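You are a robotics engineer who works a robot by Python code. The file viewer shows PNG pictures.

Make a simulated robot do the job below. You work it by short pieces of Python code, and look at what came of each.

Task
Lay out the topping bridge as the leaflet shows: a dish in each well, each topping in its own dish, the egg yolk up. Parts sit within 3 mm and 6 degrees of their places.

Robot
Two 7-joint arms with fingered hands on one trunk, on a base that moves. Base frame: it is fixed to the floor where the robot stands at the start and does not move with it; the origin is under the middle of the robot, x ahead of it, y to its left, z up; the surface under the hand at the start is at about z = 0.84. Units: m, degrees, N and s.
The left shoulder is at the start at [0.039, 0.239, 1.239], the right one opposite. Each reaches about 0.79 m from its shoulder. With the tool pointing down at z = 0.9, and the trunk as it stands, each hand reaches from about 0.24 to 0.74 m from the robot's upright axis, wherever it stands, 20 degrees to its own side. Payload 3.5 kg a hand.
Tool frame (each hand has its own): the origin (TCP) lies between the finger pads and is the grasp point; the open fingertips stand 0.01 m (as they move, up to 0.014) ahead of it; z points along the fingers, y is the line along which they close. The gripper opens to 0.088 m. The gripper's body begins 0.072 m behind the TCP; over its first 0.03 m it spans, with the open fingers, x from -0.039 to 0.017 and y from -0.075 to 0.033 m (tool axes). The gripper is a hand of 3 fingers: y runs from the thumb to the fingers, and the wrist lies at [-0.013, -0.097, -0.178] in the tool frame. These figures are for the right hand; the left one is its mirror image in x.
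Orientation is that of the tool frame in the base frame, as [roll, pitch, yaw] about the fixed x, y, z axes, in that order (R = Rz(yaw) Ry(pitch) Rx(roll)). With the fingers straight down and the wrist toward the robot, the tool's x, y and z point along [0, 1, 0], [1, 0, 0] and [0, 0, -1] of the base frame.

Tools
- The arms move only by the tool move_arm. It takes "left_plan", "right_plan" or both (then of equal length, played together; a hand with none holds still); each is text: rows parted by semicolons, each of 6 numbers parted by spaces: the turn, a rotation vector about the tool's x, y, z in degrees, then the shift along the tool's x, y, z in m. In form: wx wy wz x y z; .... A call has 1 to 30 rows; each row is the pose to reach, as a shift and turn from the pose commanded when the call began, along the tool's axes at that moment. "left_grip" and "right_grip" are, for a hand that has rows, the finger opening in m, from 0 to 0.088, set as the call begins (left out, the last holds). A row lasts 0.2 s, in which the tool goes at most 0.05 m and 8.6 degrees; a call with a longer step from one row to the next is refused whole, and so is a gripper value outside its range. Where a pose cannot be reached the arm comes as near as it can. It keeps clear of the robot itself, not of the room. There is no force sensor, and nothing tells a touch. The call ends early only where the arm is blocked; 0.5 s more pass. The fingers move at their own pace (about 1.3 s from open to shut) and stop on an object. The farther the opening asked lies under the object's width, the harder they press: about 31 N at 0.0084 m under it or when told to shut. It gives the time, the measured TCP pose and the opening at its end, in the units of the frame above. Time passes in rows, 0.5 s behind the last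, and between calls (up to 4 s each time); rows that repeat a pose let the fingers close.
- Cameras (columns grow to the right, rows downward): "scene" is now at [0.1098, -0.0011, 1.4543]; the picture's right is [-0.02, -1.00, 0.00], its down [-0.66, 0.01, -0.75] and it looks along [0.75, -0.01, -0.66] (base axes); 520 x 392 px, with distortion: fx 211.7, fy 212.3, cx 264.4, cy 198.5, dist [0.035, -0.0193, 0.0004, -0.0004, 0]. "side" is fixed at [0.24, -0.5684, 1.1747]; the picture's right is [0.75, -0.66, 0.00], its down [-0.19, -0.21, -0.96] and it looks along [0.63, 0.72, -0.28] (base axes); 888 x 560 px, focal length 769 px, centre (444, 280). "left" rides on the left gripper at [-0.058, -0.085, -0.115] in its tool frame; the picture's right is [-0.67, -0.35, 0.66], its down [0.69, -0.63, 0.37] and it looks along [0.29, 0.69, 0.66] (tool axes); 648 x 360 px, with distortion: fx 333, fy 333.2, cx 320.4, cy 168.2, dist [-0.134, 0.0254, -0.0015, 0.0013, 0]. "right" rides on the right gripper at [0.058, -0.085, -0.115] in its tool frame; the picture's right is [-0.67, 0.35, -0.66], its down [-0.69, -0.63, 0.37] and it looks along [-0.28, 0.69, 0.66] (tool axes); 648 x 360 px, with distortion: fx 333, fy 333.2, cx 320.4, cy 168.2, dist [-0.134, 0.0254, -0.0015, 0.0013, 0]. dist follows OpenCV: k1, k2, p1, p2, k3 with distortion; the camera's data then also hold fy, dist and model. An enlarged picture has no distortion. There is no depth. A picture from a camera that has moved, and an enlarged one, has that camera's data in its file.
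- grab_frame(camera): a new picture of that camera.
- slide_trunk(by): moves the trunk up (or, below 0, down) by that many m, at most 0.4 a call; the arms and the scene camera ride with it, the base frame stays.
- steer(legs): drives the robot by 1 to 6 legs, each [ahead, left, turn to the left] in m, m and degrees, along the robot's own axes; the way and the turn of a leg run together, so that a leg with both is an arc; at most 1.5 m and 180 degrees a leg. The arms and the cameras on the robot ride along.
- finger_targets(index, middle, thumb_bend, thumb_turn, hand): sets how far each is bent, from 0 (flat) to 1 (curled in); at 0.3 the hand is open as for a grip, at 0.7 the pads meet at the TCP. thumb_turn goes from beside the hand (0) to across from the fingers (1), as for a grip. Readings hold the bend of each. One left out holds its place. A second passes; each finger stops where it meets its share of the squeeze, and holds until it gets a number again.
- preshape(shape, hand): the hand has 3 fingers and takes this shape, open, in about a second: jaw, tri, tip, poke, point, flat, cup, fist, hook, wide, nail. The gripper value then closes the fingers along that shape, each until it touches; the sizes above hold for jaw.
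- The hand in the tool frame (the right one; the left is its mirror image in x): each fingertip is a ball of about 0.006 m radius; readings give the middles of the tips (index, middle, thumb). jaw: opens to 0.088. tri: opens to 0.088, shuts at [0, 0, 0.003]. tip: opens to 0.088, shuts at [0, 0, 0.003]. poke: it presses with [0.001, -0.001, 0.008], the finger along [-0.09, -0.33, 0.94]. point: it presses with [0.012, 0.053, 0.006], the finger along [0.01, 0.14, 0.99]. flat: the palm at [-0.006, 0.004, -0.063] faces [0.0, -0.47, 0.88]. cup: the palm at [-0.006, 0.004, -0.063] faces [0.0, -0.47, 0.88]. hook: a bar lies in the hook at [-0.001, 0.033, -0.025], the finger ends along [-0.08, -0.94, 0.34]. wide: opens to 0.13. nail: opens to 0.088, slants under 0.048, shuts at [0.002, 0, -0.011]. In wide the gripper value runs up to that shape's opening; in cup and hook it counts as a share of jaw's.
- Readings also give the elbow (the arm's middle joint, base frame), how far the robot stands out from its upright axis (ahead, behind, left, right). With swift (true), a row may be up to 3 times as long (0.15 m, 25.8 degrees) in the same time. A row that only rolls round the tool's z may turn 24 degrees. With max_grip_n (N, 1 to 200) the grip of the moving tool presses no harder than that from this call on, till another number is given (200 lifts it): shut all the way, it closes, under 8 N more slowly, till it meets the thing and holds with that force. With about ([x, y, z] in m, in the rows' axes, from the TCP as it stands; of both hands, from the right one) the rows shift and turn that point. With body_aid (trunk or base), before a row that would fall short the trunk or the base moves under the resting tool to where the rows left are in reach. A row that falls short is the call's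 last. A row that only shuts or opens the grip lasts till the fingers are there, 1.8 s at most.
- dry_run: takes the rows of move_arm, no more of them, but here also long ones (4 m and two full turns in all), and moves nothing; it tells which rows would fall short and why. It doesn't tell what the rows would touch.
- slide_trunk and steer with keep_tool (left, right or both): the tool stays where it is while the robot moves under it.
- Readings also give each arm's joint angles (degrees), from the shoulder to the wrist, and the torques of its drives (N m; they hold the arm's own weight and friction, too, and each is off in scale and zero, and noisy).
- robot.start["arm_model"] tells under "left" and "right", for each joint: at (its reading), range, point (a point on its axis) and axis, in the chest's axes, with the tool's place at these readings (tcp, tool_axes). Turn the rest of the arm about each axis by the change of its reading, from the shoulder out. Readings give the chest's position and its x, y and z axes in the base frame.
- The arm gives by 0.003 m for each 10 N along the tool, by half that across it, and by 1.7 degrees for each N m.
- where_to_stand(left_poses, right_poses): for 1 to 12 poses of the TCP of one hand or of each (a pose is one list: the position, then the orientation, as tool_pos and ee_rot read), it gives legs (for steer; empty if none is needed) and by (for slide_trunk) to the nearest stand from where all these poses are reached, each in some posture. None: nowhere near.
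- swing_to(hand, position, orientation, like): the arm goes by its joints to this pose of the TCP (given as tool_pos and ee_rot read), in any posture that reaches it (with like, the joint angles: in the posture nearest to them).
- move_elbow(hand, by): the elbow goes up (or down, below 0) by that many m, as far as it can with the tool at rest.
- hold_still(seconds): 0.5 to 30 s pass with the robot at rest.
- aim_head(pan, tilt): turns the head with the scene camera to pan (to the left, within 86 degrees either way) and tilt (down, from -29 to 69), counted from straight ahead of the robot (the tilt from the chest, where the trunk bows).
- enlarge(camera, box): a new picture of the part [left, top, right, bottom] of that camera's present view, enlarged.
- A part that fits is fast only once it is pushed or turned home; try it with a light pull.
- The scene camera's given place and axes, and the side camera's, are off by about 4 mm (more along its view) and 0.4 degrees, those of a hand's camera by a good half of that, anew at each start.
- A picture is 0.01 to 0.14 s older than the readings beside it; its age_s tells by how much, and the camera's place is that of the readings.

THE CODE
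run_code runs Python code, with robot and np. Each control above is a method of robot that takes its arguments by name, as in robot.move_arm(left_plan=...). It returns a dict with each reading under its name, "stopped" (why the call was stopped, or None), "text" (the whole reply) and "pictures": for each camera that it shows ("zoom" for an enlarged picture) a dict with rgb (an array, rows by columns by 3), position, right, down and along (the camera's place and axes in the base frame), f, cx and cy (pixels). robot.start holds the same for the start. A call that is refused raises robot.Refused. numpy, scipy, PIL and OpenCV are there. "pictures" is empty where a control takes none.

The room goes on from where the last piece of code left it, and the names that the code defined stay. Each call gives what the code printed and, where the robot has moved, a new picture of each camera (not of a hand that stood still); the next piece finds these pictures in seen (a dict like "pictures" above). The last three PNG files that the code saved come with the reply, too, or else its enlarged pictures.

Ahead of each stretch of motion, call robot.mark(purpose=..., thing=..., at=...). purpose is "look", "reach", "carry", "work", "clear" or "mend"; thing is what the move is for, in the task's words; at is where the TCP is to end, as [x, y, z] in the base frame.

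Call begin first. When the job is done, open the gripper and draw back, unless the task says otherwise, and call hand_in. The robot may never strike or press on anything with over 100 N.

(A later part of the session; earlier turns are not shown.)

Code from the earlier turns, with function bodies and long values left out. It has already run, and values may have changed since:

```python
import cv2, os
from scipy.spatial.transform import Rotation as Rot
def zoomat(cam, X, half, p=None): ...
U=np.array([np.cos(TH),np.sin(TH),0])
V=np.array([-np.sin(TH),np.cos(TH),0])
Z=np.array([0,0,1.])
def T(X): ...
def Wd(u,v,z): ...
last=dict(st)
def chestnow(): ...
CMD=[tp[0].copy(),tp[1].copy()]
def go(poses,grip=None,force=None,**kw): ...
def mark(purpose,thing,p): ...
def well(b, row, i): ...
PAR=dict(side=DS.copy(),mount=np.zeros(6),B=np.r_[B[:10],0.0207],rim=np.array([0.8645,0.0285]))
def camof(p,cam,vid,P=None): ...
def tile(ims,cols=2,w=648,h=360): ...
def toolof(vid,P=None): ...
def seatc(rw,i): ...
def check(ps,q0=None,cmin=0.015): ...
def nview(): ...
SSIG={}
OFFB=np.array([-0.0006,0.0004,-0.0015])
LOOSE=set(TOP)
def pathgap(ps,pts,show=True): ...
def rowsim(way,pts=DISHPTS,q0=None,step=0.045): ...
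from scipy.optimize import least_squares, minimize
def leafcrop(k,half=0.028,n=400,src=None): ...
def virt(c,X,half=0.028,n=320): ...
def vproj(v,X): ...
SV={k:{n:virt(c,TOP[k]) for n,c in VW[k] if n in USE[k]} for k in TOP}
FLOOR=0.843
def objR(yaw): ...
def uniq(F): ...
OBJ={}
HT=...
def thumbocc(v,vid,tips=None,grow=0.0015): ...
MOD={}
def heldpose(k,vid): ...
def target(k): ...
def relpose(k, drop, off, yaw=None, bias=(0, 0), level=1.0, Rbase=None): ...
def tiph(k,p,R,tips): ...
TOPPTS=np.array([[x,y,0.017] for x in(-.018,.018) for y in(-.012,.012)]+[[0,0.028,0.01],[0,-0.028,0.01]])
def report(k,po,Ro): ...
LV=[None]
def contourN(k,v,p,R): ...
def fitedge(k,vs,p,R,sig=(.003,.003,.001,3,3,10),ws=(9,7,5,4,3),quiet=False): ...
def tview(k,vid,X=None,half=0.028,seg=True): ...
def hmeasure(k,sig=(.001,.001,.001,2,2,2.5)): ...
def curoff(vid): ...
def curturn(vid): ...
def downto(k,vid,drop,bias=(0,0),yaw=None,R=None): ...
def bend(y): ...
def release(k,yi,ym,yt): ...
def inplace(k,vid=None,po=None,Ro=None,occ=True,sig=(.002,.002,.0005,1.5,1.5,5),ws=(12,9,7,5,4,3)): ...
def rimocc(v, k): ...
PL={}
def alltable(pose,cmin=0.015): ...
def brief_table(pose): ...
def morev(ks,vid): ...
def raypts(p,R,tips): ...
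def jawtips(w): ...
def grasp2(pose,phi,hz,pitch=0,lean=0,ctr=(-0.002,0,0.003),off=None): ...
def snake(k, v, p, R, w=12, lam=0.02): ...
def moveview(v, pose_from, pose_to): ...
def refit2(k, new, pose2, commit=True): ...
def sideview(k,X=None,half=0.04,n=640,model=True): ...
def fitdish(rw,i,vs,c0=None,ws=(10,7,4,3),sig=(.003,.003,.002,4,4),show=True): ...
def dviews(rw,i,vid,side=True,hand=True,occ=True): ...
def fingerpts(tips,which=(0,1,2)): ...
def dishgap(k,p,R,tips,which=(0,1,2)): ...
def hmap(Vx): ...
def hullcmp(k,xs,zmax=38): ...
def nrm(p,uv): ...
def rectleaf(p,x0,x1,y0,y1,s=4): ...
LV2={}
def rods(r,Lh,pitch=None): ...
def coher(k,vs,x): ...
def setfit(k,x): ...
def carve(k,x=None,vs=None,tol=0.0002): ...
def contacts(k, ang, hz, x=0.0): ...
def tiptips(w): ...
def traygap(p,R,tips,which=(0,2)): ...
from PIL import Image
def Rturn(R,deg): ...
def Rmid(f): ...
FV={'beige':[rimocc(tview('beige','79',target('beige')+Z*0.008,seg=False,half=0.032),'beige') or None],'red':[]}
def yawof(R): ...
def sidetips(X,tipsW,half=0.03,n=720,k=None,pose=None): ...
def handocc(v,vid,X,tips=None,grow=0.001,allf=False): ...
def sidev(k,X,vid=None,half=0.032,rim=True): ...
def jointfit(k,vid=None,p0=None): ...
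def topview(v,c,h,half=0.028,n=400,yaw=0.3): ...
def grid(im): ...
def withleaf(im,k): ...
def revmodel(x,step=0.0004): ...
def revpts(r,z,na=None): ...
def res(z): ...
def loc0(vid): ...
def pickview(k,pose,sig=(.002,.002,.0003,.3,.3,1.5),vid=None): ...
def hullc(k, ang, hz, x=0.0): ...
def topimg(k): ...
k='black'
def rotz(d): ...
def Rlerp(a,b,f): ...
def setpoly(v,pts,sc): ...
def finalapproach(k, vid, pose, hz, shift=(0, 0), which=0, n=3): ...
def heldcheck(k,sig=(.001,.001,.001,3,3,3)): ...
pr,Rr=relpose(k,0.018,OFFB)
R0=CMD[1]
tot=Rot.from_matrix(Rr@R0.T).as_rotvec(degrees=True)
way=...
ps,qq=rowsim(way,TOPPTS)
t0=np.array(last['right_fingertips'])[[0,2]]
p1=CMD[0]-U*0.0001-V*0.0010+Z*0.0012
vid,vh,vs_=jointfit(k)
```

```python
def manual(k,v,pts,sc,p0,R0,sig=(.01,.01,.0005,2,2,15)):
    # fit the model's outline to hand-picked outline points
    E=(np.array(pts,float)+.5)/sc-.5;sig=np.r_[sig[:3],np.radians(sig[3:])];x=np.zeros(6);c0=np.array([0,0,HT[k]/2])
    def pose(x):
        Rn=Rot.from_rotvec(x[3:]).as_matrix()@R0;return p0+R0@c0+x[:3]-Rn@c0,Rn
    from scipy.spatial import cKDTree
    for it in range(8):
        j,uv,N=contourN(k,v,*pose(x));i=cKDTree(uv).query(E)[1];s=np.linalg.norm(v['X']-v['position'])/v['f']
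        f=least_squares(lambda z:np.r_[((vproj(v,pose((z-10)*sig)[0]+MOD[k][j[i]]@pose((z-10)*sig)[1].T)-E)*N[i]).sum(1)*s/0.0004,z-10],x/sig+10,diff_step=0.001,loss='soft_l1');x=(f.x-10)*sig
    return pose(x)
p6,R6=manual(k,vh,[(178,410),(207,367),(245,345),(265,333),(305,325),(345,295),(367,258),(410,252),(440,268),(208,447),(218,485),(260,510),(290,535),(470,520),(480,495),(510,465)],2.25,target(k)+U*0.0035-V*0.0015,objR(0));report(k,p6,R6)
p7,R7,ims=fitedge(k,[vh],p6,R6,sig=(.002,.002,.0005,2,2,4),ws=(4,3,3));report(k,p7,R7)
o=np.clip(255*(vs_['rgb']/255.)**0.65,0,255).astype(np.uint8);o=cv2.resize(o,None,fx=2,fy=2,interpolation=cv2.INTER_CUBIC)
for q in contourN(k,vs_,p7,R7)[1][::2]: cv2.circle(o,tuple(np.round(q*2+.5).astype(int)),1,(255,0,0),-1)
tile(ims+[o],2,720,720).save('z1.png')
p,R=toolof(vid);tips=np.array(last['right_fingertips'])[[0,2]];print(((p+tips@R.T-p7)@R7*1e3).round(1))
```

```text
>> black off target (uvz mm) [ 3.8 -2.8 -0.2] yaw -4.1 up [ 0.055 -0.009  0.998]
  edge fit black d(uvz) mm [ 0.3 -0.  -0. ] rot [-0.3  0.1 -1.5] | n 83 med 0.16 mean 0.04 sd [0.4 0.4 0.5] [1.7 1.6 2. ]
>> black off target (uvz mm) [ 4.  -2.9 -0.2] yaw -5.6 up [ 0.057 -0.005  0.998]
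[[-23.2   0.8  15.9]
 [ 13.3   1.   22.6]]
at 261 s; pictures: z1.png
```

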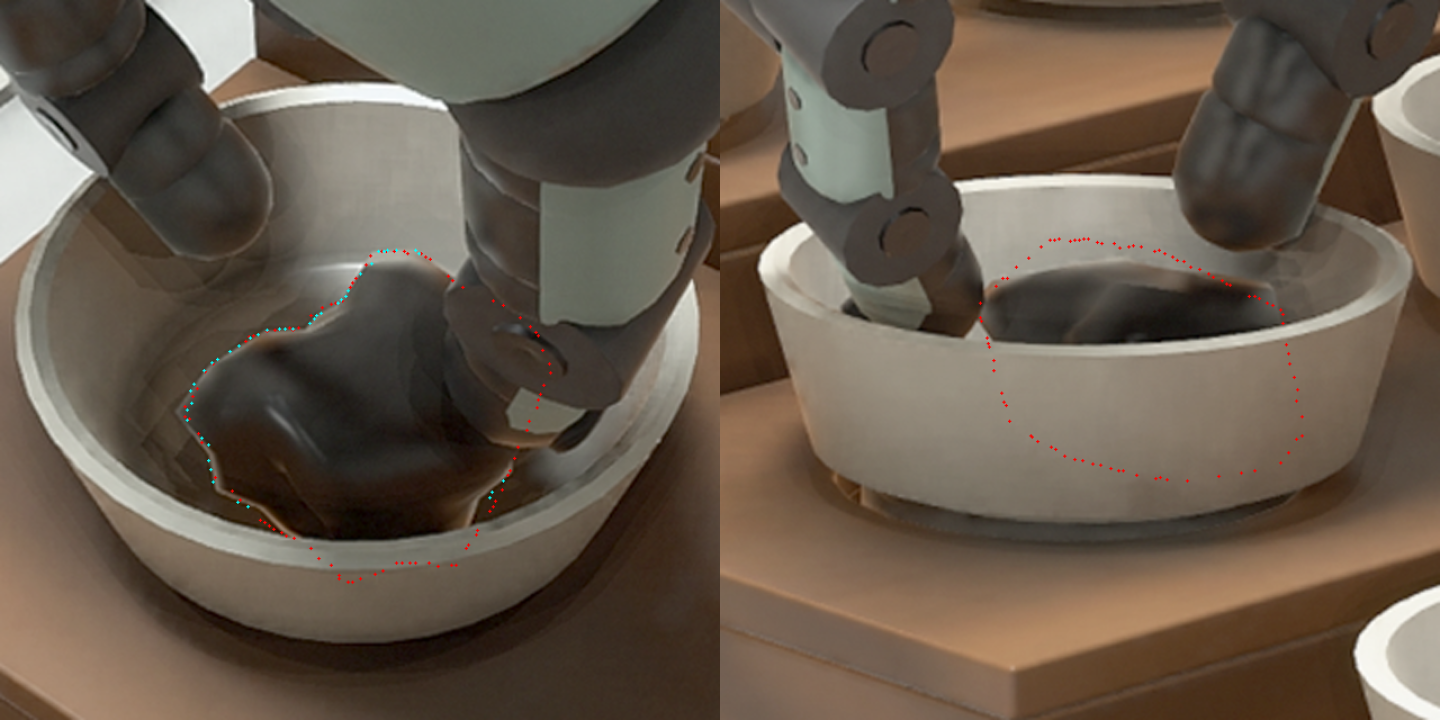

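```python
PL[k]=(p7,objR(-5));p,R=toolof(vid);po,Ro=PL[k]
tn=np.array([[0.0008,0.0154,0.0038],[0.0,-0.0166,0.0024]]);X=p+tn@R.T
d=(po+Ro@np.array([0.0138,-0.0008,0.0169]))-X[1];print(T(d)*1e3,((X+d-po)@Ro*1e3).round(1),dishgap(k,p+d,R,tn,which=(0,2)))
p0=CMD[0].copy();mark('mend','black topping',p0+d)
go([(p0+d*np.array([1,1,0.25]),CMD[1]),(p0+d,CMD[1])],grip=0.0184,force=2)
def lookin(k,pose,sig=(.002,.002,.0005,2,2,4),ws=(7,5,4,3)):
    vid=nview();ob=loc0(vid);v=tview(k,vid,target(k)+Z*0.008,seg=False,half=0.032);thumbocc(v,vid);rimocc(v,k)
    po,Ro,ims=fitedge(k,[v],*pose,sig=sig,ws=ws);report(k,po,Ro);PL[k]=(po,Ro);LV[0]=v
    p,R=toolof(vid);tips=np.array(last['right_fingertips'])[[0,2]];print('tips',((p+tips@R.T-po)@Ro*1e3).round(1).tolist(),'gap',dishgap(k,p,R,tips,which=(0,2)))
    tile(ims+[sideview(k,half=0.036)],2,720,720).save('z1.png');return vid
vid=lookin(k,PL[k])
```

```text
[ 1.47574155 -2.2101441  -4.45321155] [[-18.   -0.4  12.9]
 [ 13.8  -0.8  16.9]] [ 0.2 -0.4]
t 261.7 stop None | TCP(uvz) [0.8178 0.1131 0.8998] phi 173.6 zax [ 0.101  0.216 -0.971] w 0.0193 | q [-29.8, 61.3, 29.7, 84.3, 136.4, -104.5, -86.2] elb [ 0.741 -0.163  1.125] chest z 1.2376
EXTRA {"right joints allow a turn about the tool's z of": [340.0, -140.0]}
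   err mm [-0.4  0.4 -0.4] deg [0.21 0.01 0.16] swivel -12 leaf 0.084 tips [[0.0006, 0.0127, 0.003], [-0.0075, -0.0031, -0.0401], [-0.0003, -0.0168, 0.0025]]
view 105 [-0.4  0.5  0.6 -0.8 -0.9 -0.6] n 340 med 0.22 inl 0.99 | true-cmd uvz [-0.5  0.5 -1.1] [ 0.05 -0.07  0.23] {'sB3': [0.1, -0.0], 'sB4': [0.7, -0.5], 'sF0': [-0.7, -0.2], 'sF1': [0.5, -0.3], 'sF2': [0.3, -2.1], 'sF3': [0.7, -1.3], 'sF4': [-0.6, -0.5]}
  edge fit black d(uvz) mm [ 0.4 -0.6 -0.1] rot [-0.8  0.1 -2.8] | n 64 med 0.17 mean 0.03 sd [0.4 0.4 0.5] [1.8 1.8 2.3]
>> black off target (uvz mm) [ 4.4 -3.6 -0.3] yaw -8.1 up [0.002 0.013 1.   ]
tips [[-16.3, -1.0, 14.8], [13.1, 0.4, 17.7]] gap [2.1 0.1]
at 262 s; pictures: scene, right, side, z1.png
```

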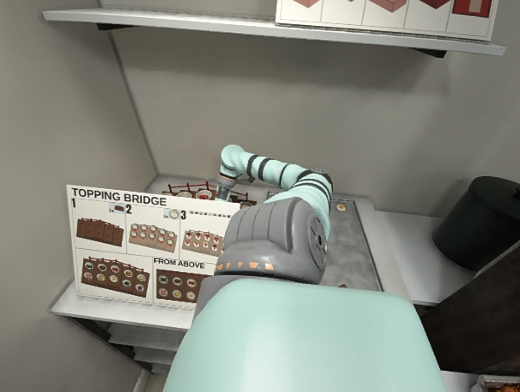

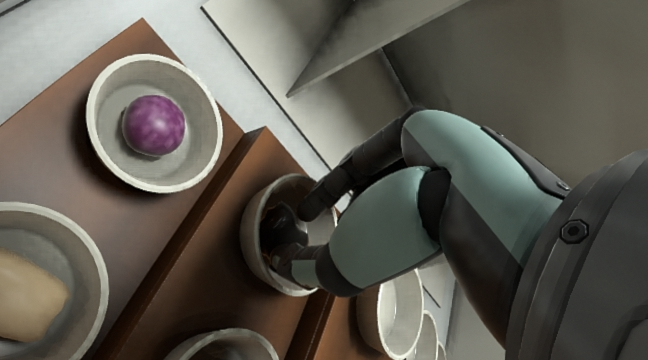

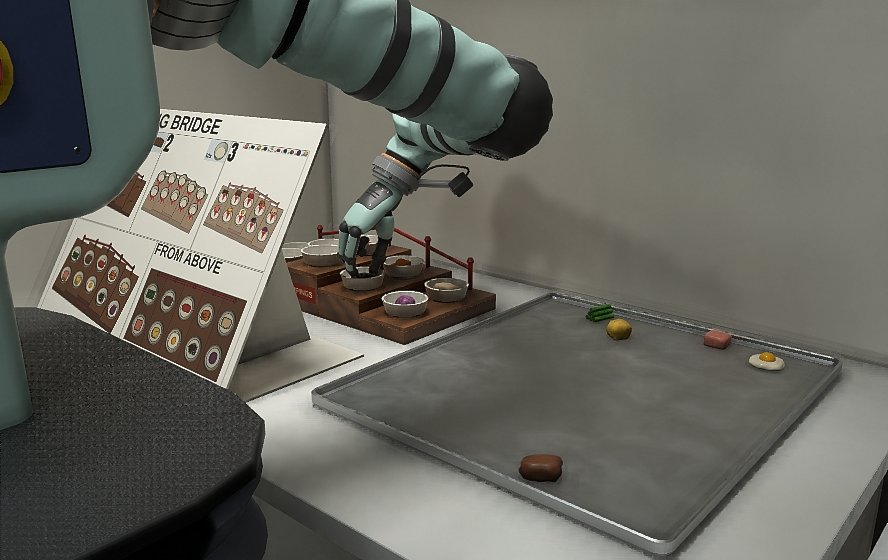

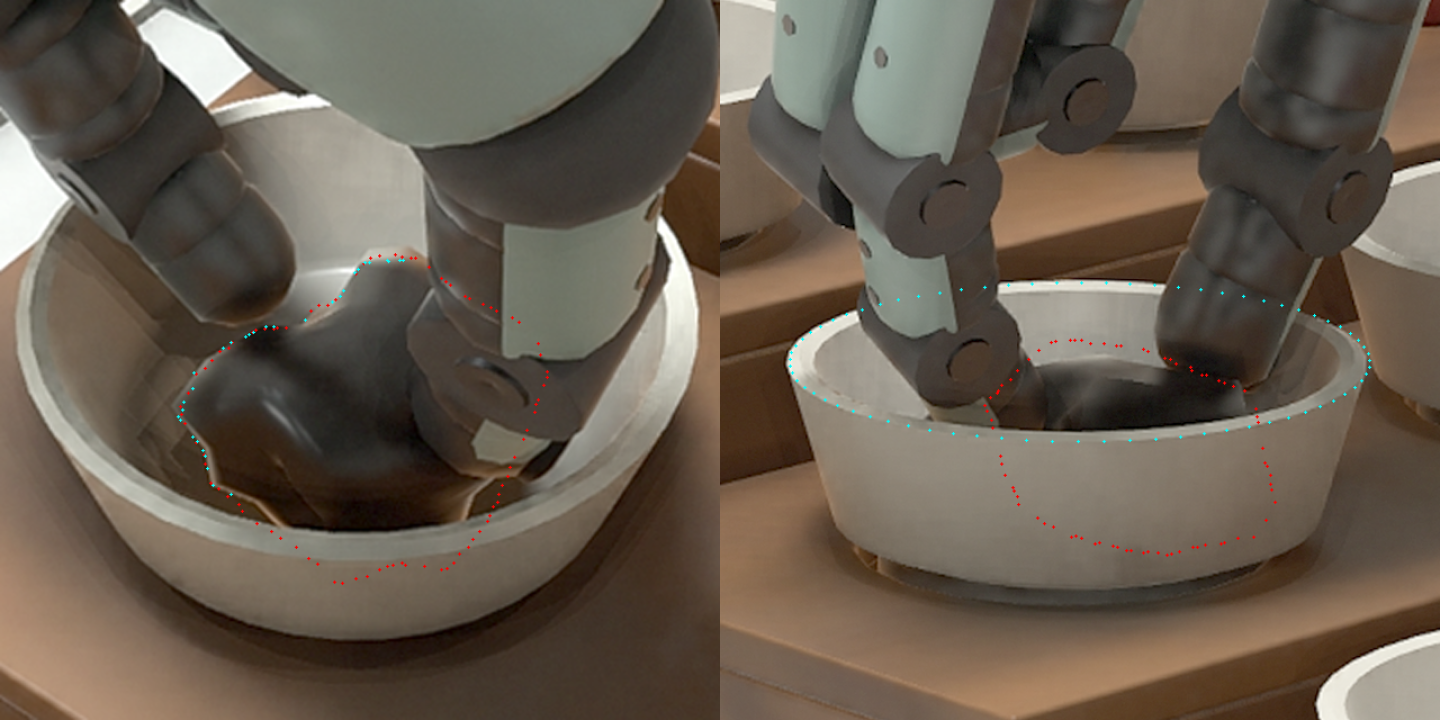

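```python
p1=CMD[0]-Z*0.0012-U*0.0003-V*0.0003;go([(p1,CMD[1])]);go([tuple(CMD)],grip=0.0,force=2)
vid=lookin(k,PL[k])
```

```text
t 262.2 stop None | TCP(uvz) [0.8181 0.1127 0.8998] phi 173.6 zax [ 0.101  0.217 -0.971] w 0.0201 | q [-29.8, 61.2, 29.7, 84.2, 136.2, -104.5, -86.4] elb [ 0.741 -0.16   1.125] chest z 1.2376
EXTRA {"right joints allow a turn about the tool's z of": [340.0, -140.0]}
   err mm [0.1 0.4 0.8] deg [ 0.21 -0.09  0.17] swivel -12 leaf 0.084 tips [[0.0003, 0.0152, 0.0027], [-0.0071, -0.0032, -0.0402], [-0.0001, -0.0167, 0.0018]]
t 263.1 stop None | TCP(uvz) [0.8171 0.1123 0.901 ] phi 173.5 zax [ 0.103  0.217 -0.971] w 0.0087 | q [-29.9, 61.2, 29.8, 84.3, 136.2, -104.5, -86.4] elb [ 0.741 -0.163  1.128] chest z 1.2385
EXTRA {"right joints allow a turn about the tool's z of": [340.0, -140.0]}
   err mm [-0.9 -0.1  2. ] deg [ 0.31 -0.09  0.17] swivel -12 leaf 0.086 tips [[0.0004, 0.0142, 0.0036], [-0.0071, -0.0032, -0.0402], [-0.0023, -0.0116, 0.0032]]
view 106 [-1.6 -0.   1.   0.4 -0.9 -0.6] n 317 med 0.24 inl 0.95 | true-cmd uvz [-0.1  0.1  0.2] [ 0.19 -0.16  0.23] {'sB3': [0.1, -0.0], 'sB4': [0.7, -0.5], 'sF0': [-0.6, -0.2], 'sF1': [0.6, -0.2], 'sF2': [0.3, -2.1], 'sF3': [0.3, -1.5], 'sF4': [-0.5, -0.5]}
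  edge fit black d(uvz) mm [-1.4  0.7  0.1] rot [-0.4  0.5 -2. ] | n 53 med 0.27 mean 0.03 sd [0.5 0.4 0.5] [1.9 1.9 2.9]
>> black off target (uvz mm) [ 3.1 -2.9 -0.2] yaw -10.1 up [0.011 0.021 1.   ]
tips [[-16.0, -2.5, 14.0], [9.4, 1.4, 17.3]] gap [1.4 4.8]
at 263 s; pictures: scene, right, side, z1.png
```

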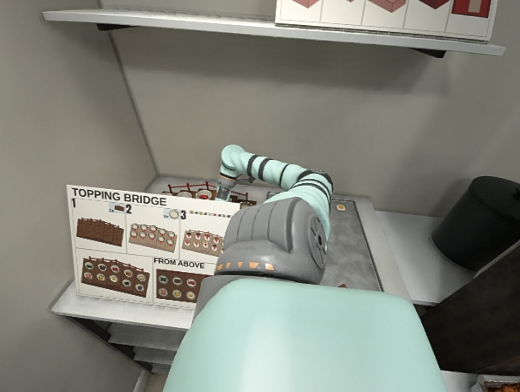

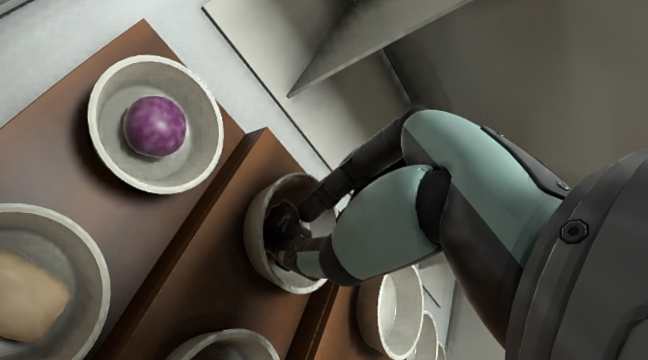

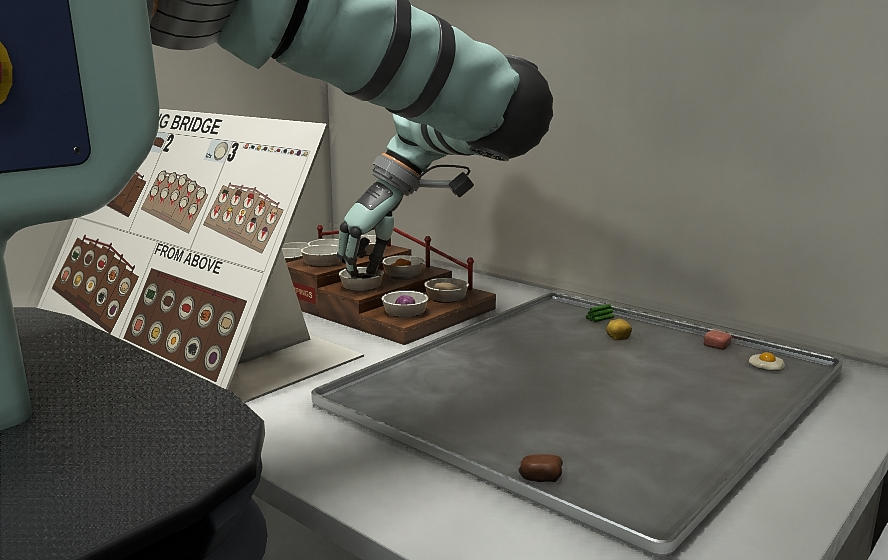

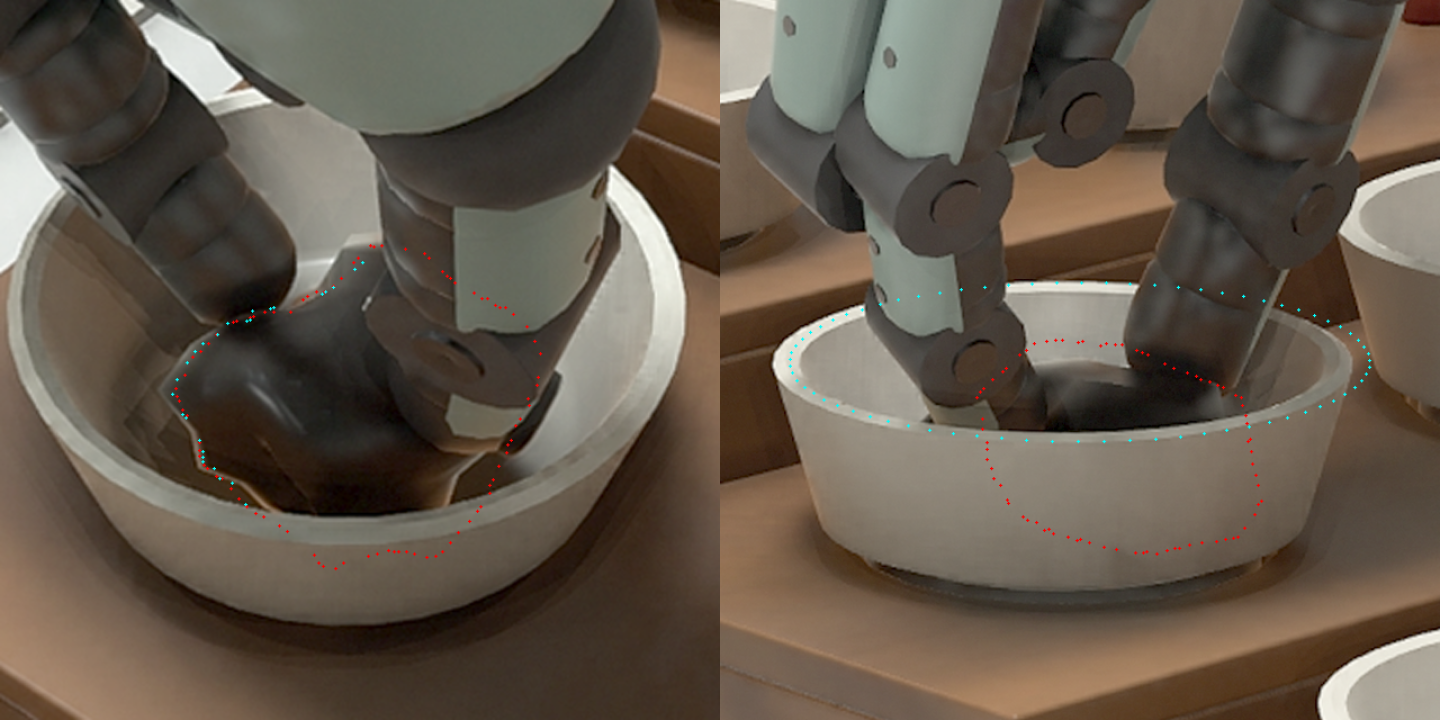

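```python
print({(rw,i):(T(seatc(rw,i)-well(PAR['B'],rw,i))[:2]*1e3).round(1).tolist() for rw in'FB' for i in range(5)})
out=fitdish('F',3,dviews('F',3,vid));print(out if not isinstance(out,tuple) else [type(o) for o in out])
```

```text
{('F', 0): [-0.6, -0.2], ('F', 1): [0.6, -0.2], ('F', 2): [0.3, -2.1], ('F', 3): [0.3, -1.5], ('F', 4): [-0.5, -0.5], ('B', 0): [0.8, -0.1], ('B', 1): [-0.8, 0.3], ('B', 2): [0.6, -1.3], ('B', 3): [0.1, -0.0], ('B', 4): [0.7, -0.5]}
dish F 3 rim centre - seat (uvz mm) [-1.2 -0.7 -0. ] tilt deg [ 0.1 -0.1] n 238 med 0.08 sd [0.1 0.1 0.1] [0.2 0.2]
[<class 'numpy.ndarray'>, <class 'numpy.ndarray'>, <class 'list'>]
at 263 s; pictures: 1457_zoom.png, 1459_zoom.png
```

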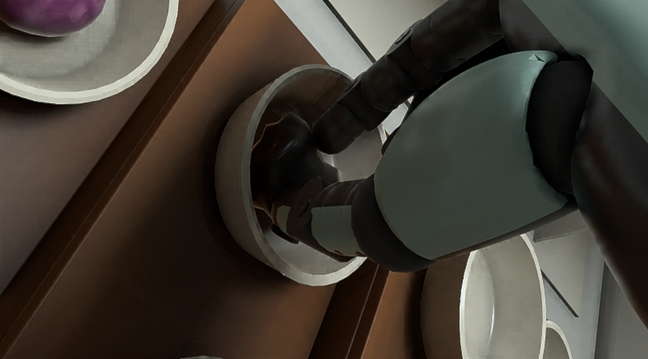

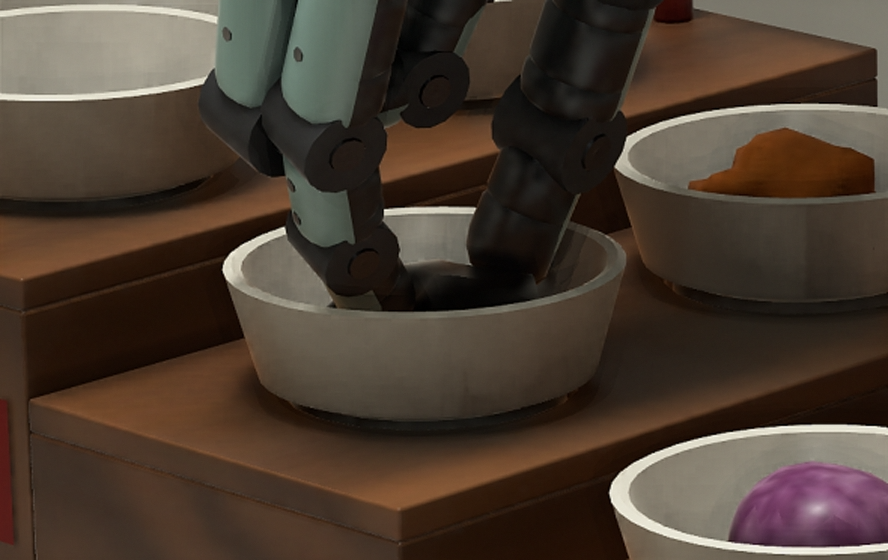

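```python
PAR['sF3']=out[0][:2].copy();SSIG['sF3']=0.001
v=LV[0]
p6,R6=manual(k,v,[(160,388),(175,360),(195,342),(230,323),(298,309),(330,275),(349,235),(378,234),(178,415),(192,430),(197,466),(225,485),(245,497),(265,510),(450,503),(458,478),(478,460)],2.25,PL[k][0],objR(-6),sig=(.01,.01,.0005,1,1,15));report(k,p6,R6)
p7,R7,ims=fitedge(k,[v],p6,R6,sig=(.002,.002,.0005,1,1,4),ws=(3,3));report(k,p7,R7)
wl=well(PAR['B'],'F',3);print('rel well',(T(p6-wl)*1e3).round(1),(T(p7-wl)*1e3).round(1))
tile(ims,1,800,800).save('z1.png')
```

```text
>> black off target (uvz mm) [ 1.6 -2.2 -0.7] yaw -4.8 up [0.024 0.001 1.   ]
  edge fit black d(uvz) mm [ 0.5 -0.4 -0. ] rot [-0.1  0.1 -2.4] | n 72 med 0.22 mean 0.02 sd [0.4 0.4 0.5] [1. 1. 2.]
>> black off target (uvz mm) [ 2.1 -2.7 -0.7] yaw -7.2 up [0.026 0.002 1.   ]
rel well [ 1.  -2.6  1.8] [ 1.5 -3.1  1.8]
at 263 s; pictures: z1.png
```

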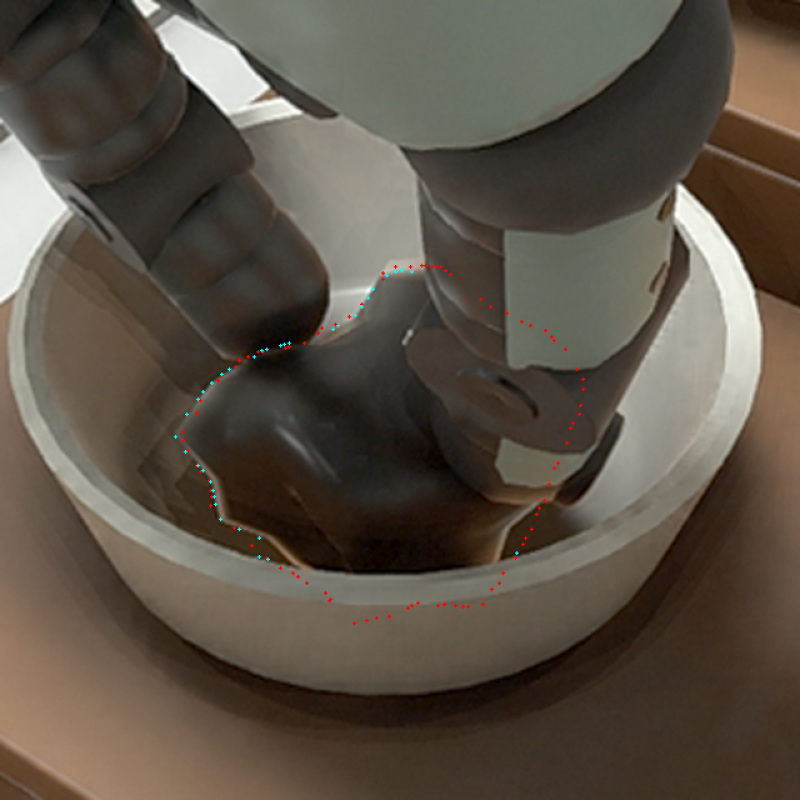

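```python
po=(p6+p7)/2;d=U*-0.0021+V*0.0036+Z*0.0004;rot=6.0
def slide(po,d,rot,n=3):
    c=po-curoff(vid);p0,R0=CMD[0].copy(),CMD[1].copy();ps=[]
    for f in np.linspace(0,1,n+1)[1:]:
        Rz=rotz(rot*f);ps.append((c+Rz@(p0-c)+d*f,Rz@R0))
    return ps
ps=slide(po,d,rot);mark('mend','black topping',ps[-1][0]);assert check(ps);go(ps)
vid=lookin(k,(po+d*[.9,.9,0],objR(0)))
out=fitdish('F',3,dviews('F',3,vid));PAR['sF3']=out[0][:2].copy();print('rel well',(T(PL[k][0]-wl)*1e3).round(1))
```

```text
3 rows; pred q [ -27.   63.   27.   82.  138. -108.  -89.] sw -11 jm 26 {'table': 0.05} every row is in reach
t 264.0 stop None | TCP(uvz) [0.8152 0.1152 0.9015] phi 179.8 zax [ 0.077  0.227 -0.971] w 0.0087 | q [-27.8, 62.9, 27.6, 82.5, 138.6, -108.5, -89.4] elb [ 0.746 -0.15   1.128] chest z 1.2385
EXTRA {"right joints allow a turn about the tool's z of": [340.0, -130.0]}
   err mm [-0.9 -0.8  2.1] deg [ 0.17 -0.1  -0.02] swivel -11 leaf 0.084 tips [[0.0004, 0.0142, 0.0036], [-0.0074, -0.0032, -0.0429], [-0.0004, -0.01, 0.003]]
view 107 [ 0.2  0.5 -0.4 -1.6  0.7  2.2] n 315 med 0.24 inl 0.99 | true-cmd uvz [-0.2 -0.9  0.3] [ 0.05 -0.09  0.02] {'sB3': [0.1, 0.0], 'sB4': [0.8, -0.6], 'sF1': [0.4, -0.3], 'sF2': [0.2, -1.9], 'sF3': [-1.4, -0.5], 'sF4': [-0.5, -0.6]}
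  edge fit black d(uvz) mm [-0.5 -0.8 -0. ] rot [-0.2  0.9 -2.2] | n 81 med 0.16 mean 0.01 sd [0.4 0.3 0.5] [1.8 1.8 2.4]
>> black off target (uvz mm) [-0.6 -0.2 -0.7] yaw -2.5 up [0.016 0.004 1.   ]
tips [[-13.7, -2.1, 15.0], [10.3, -0.7, 17.9]] gap [1.9 6.9]
dish F 3 rim centre - seat (uvz mm) [-1.6 -0.5 -0. ] tilt deg [ 0.1 -0.1] n 257 med 0.10 sd [0.1 0.1 0.1] [0.2 0.2]
rel well [-1.3 -0.4  1.8]
at 264 s; pictures: scene, right, side, z1.png
```

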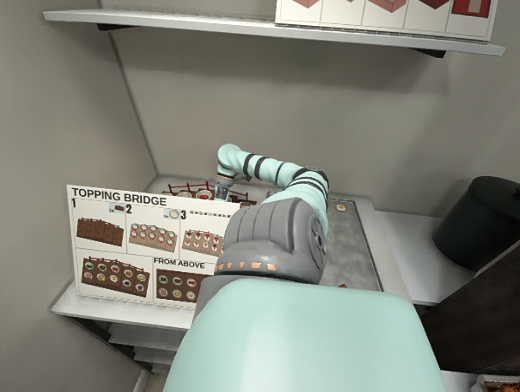

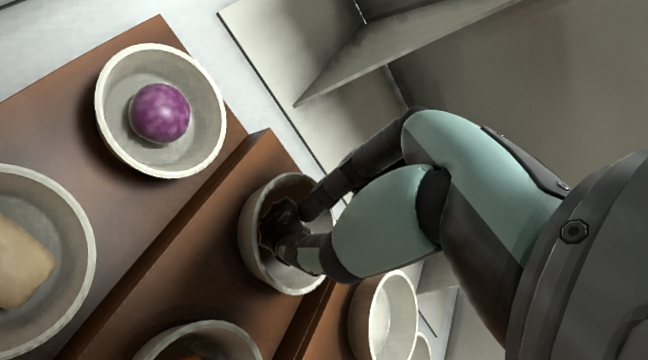

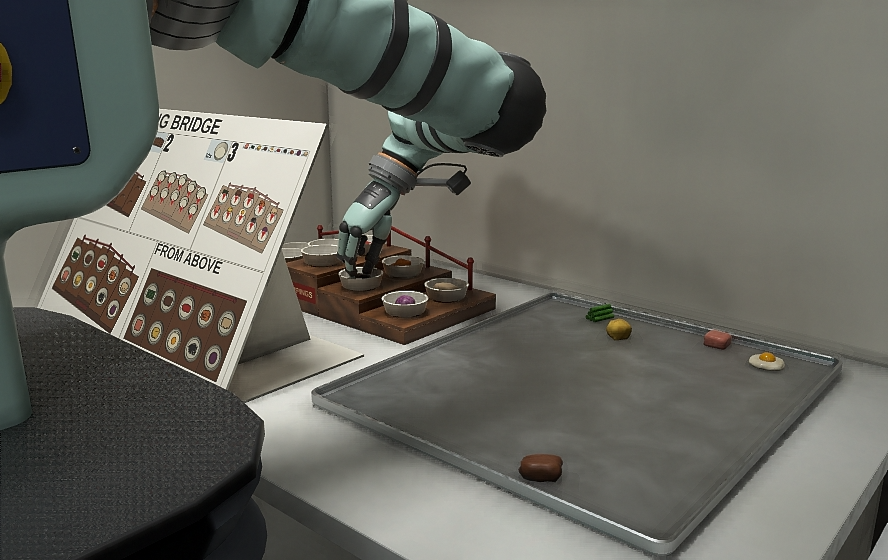

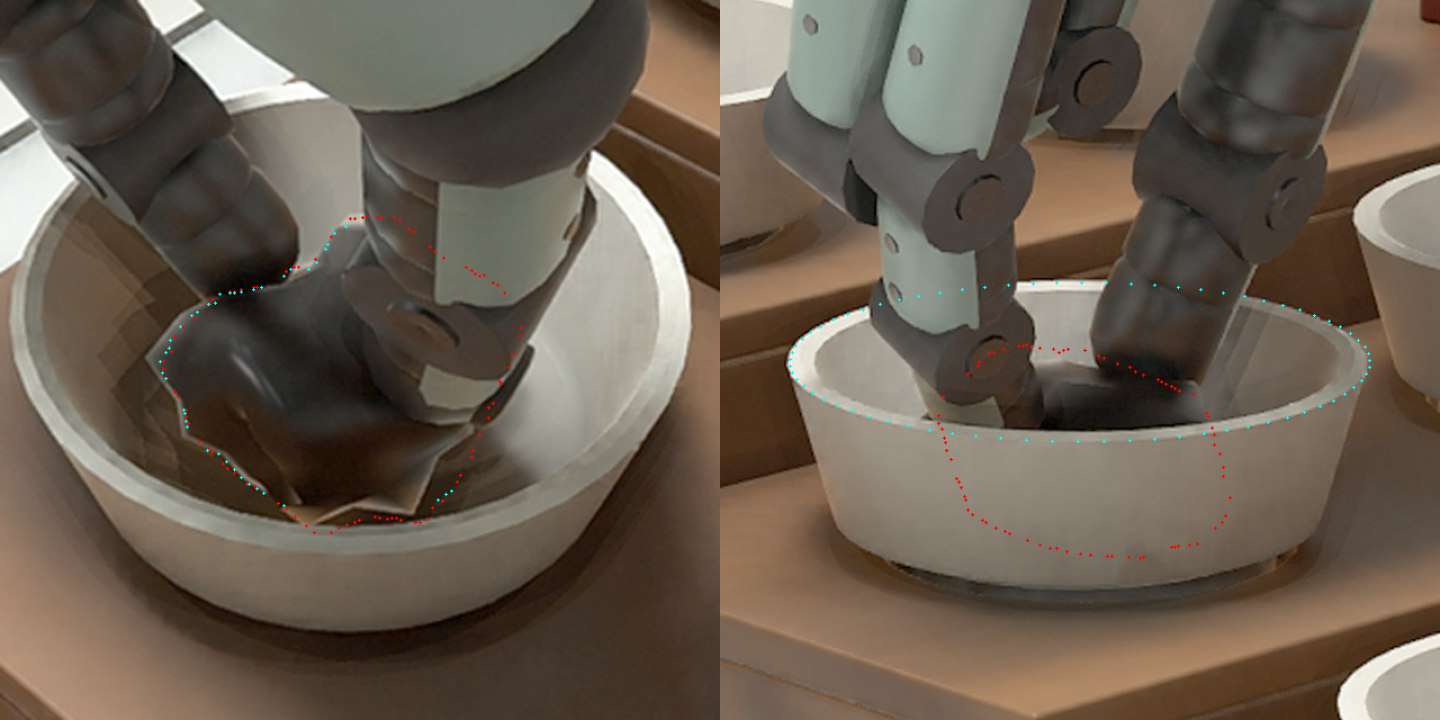

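```python
v=LV[0]
p6,R6=manual(k,v,[(146,358),(165,330),(186,310),(205,298),(303,266),(318,255),(335,228),(350,222),(165,387),(181,404),(186,435),(215,452),(240,478),(265,497),(296,521),(318,523),(356,510),(413,513),(430,482),(439,456),(469,426)],2.25,PL[k][0],objR(-2),sig=(.01,.01,.0005,1.5,1.5,15));report(k,p6,R6)
print('rel well',(T(p6-wl)*1e3).round(1))
o=cv2.resize(np.clip(255*(v['rgb']/255.)**0.6,0,255).astype(np.uint8),None,fx=3,fy=3,interpolation=cv2.INTER_CUBIC)
for q in contourN(k,v,p6,R6)[1][::2]: cv2.circle(o,tuple(np.round(q*3+1).astype(int)),1,(255,0,0),-1)
Image.fromarray(o).save('z1.png')
```

```text
>> black off target (uvz mm) [-2.1 -0.  -1.4] yaw -2.5 up [0.018 0.01  1.   ]
rel well [-2.9 -0.2  1.1]
at 264 s; pictures: z1.png
```

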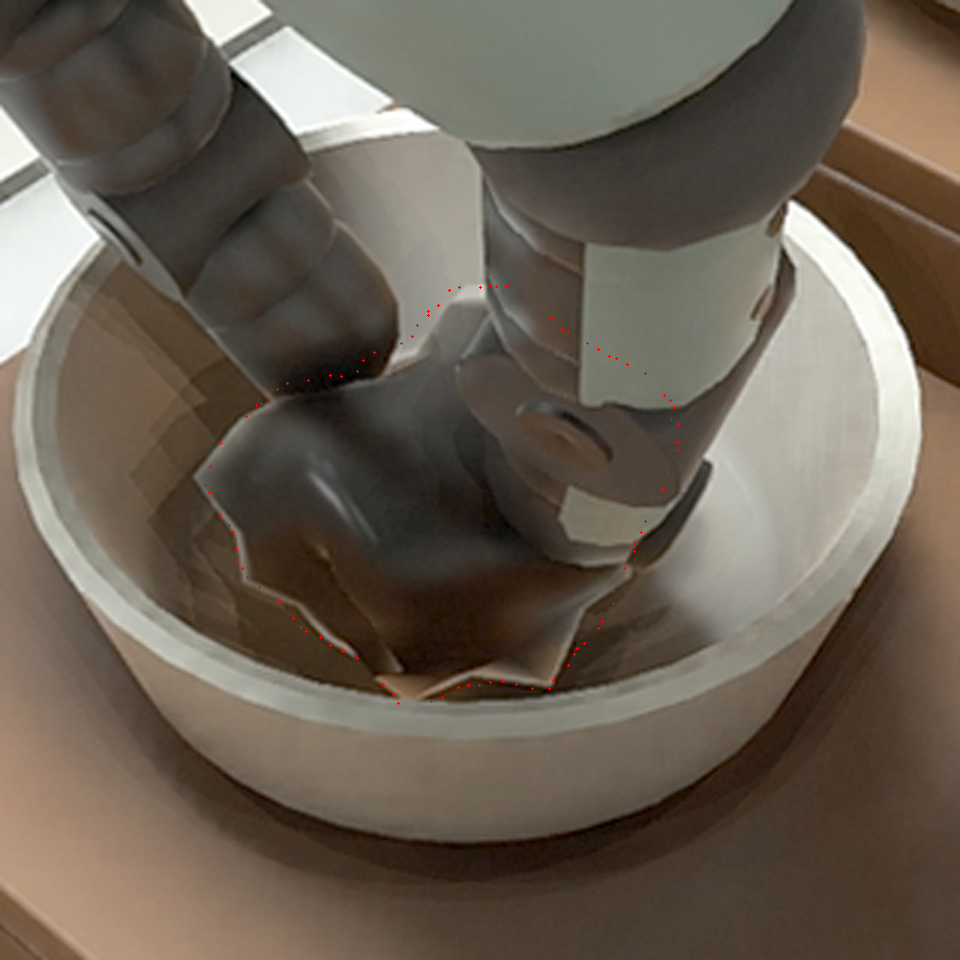

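```python
po=wl+U*-0.002+V*-0.0008;po[2]=target(k)[2];d=U*0.0016+V*0.0007+Z*0.0002
ps=slide(po,d,2.0,n=2);mark('mend','black topping',ps[-1][0]);go(ps)
p0=CMD[0].copy();p1=p0+Z*0.03;mark('clear','black topping',p1)
go([(p0+Z*0.0015,CMD[1]),(p0+Z*0.012,CMD[1]),(p1,CMD[1])],grip=0.017)
SSIG['sF3']=0.002
vid=lookin(k,(po+d*[1,1,0],objR(0)),sig=(.002,.002,.0003,1.5,1.5,4))
out=fitdish('F',3,dviews('F',3,vid));PAR['sF3']=out[0][:2].copy();print('rel well',(T(PL[k][0]-wl)*1e3).round(1))
```

```text
t 264.6 stop None | TCP(uvz) [0.817  0.1168 0.8995] phi -178.6 zax [ 0.067  0.231 -0.971] w 0.0088 | q [-27.1, 63.3, 27.0, 81.8, 139.2, -109.6, -90.4] elb [ 0.745 -0.149  1.129] chest z 1.2385
EXTRA {"right joints allow a turn about the tool's z of": [340.0, -130.0]}
   err mm [-0.7  0.1 -0.1] deg [ 0.06 -0.17  0.37] swivel -11 leaf 0.085 tips [[0.0004, 0.0142, 0.0036], [-0.0074, -0.0032, -0.0429], [0.0, -0.0103, 0.0027]]
t 265.8 stop None | TCP(uvz) [0.8188 0.1193 0.9302] phi -178.3 zax [ 0.066  0.231 -0.971] w 0.0177 | q [-30.1, 66.4, 29.8, 84.1, 143.2, -110.5, -87.8] elb [ 0.751 -0.149  1.15 ] chest z 1.2381
EXTRA {"right joints allow a turn about the tool's z of": [340.0, -130.0]}
   err mm [1.  2.6 0.6] deg [-0.01 -0.2   0.08] swivel -9 leaf 0.091 tips [[0.0003, 0.0136, 0.0031], [-0.0076, -0.0031, -0.0402], [-0.0002, -0.0149, 0.0029]]
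view 108 [ 0.2 -0.2 -0.5 -0.  -0.4 -0.7] n 418 med 0.24 inl 0.99 | true-cmd uvz [-0.1  1.4 -1.4] [ 0.07 -0.18  0.13] {'sB3': [0.1, -0.1], 'sB4': [0.7, -0.6], 'sF1': [0.4, -0.4], 'sF2': [0.2, -1.9], 'sF3': [-1.2, -0.4], 'sF4': [-0.6, -0.6]}
  edge fit black d(uvz) mm [ 0.5 -0.4 -0.1] rot [-0.8  0.5  0. ] | n 182 med 0.24 mean 0.16 sd [0.2 0.2 0.3] [1.1 1.3 1.4]
>> black off target (uvz mm) [ 0.7 -0.4 -0.1] yaw -0.2 up [0.009 0.014 1.   ]
tips [[-13.0, 0.6, 43.5], [15.3, 1.8, 46.2]] gap [21.2 21.7]
dish F 3 rim centre - seat (uvz mm) [-1.3 -0.4  0. ] tilt deg [-0.1 -0. ] n 311 med 0.11 sd [0.1 0.1 0.1] [0.2 0.1]
rel well [ 0.  -0.6  2.4]
at 266 s; pictures: scene, right, side, z1.png
```

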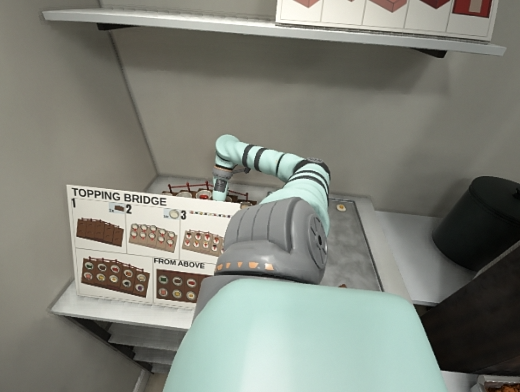

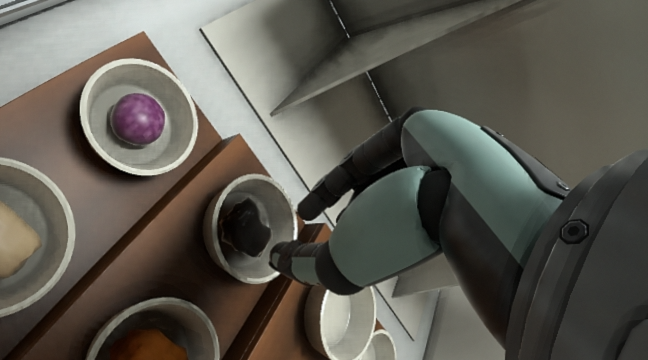

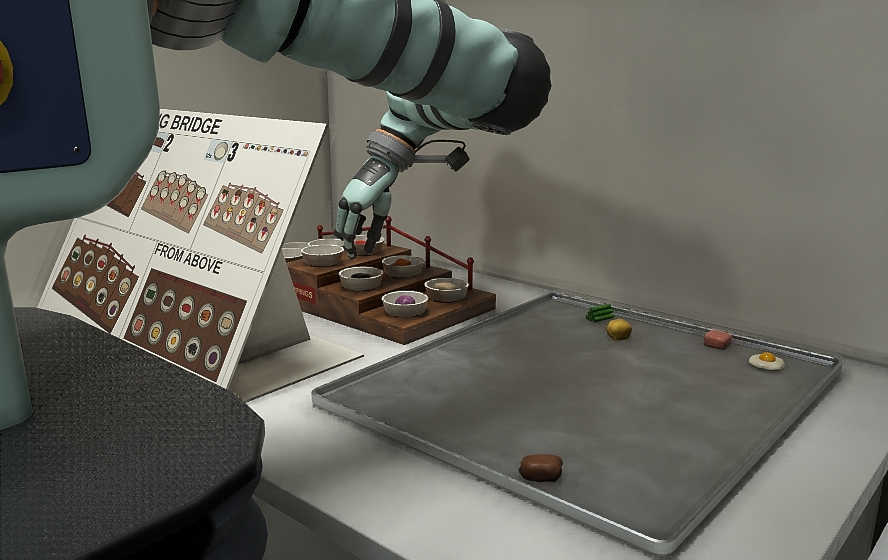

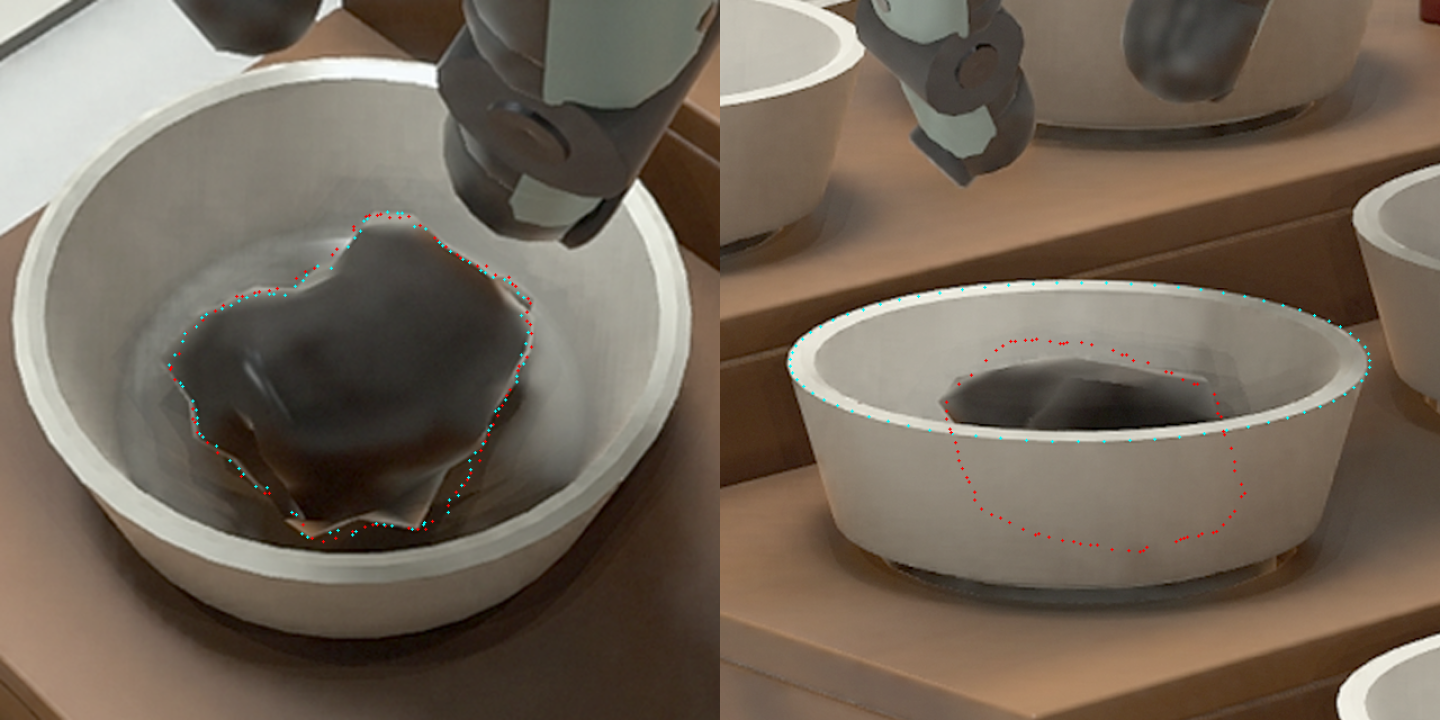

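```python
FV['black']=[LV[0]]
v=tview('purple',vid,target('purple')+Z*0.008,seg=False,half=0.032);rimocc(v,'purple');FV['purple'].append(v)
pj,Rj,ims=fitedge('purple',[FV['purple'][2],v],*PL['purple'],sig=(.002,.002,.001,1,1,1));report('purple',pj,Rj)
k='egg';X=np.r_[OBJ[k][:2],FLOOR+0.006]
vE=virt(camof(zoomat('side',X,0.028),'side',None),X,0.024,960)
print(T(vE['along']),np.degrees(np.arcsin(vE['along'][2])),T(SV['egg']['0z']['along']))
Image.fromarray(np.clip(255*(vE['rgb']/255.)**0.8,0,255).astype(np.uint8)).save('z1.png')
tile([grid(leafcrop(k,n=800)),LV2[k]['rgb'],SV[k]['0z']['rgb']],3,640,640).save('z2.png')
```

```text
edge fit purple d(uvz) mm [-0.4 -0.4 -0.1] rot [0.1 0.1 0. ] | n 350 med 0.17 mean 0.09 sd [0.1 0.1 0.2] [1. 1. 1.]
>> purple off target (uvz mm) [-0.7 -0.6 -0.2] yaw 80.1 up [ 0.007 -0.002  1.   ]
[ 0.89695447  0.26897863 -0.35088913] -20.54170786112853 [ 0.78598141 -0.28303586 -0.549658  ]
at 266 s; pictures: z1.png, z2.png
```

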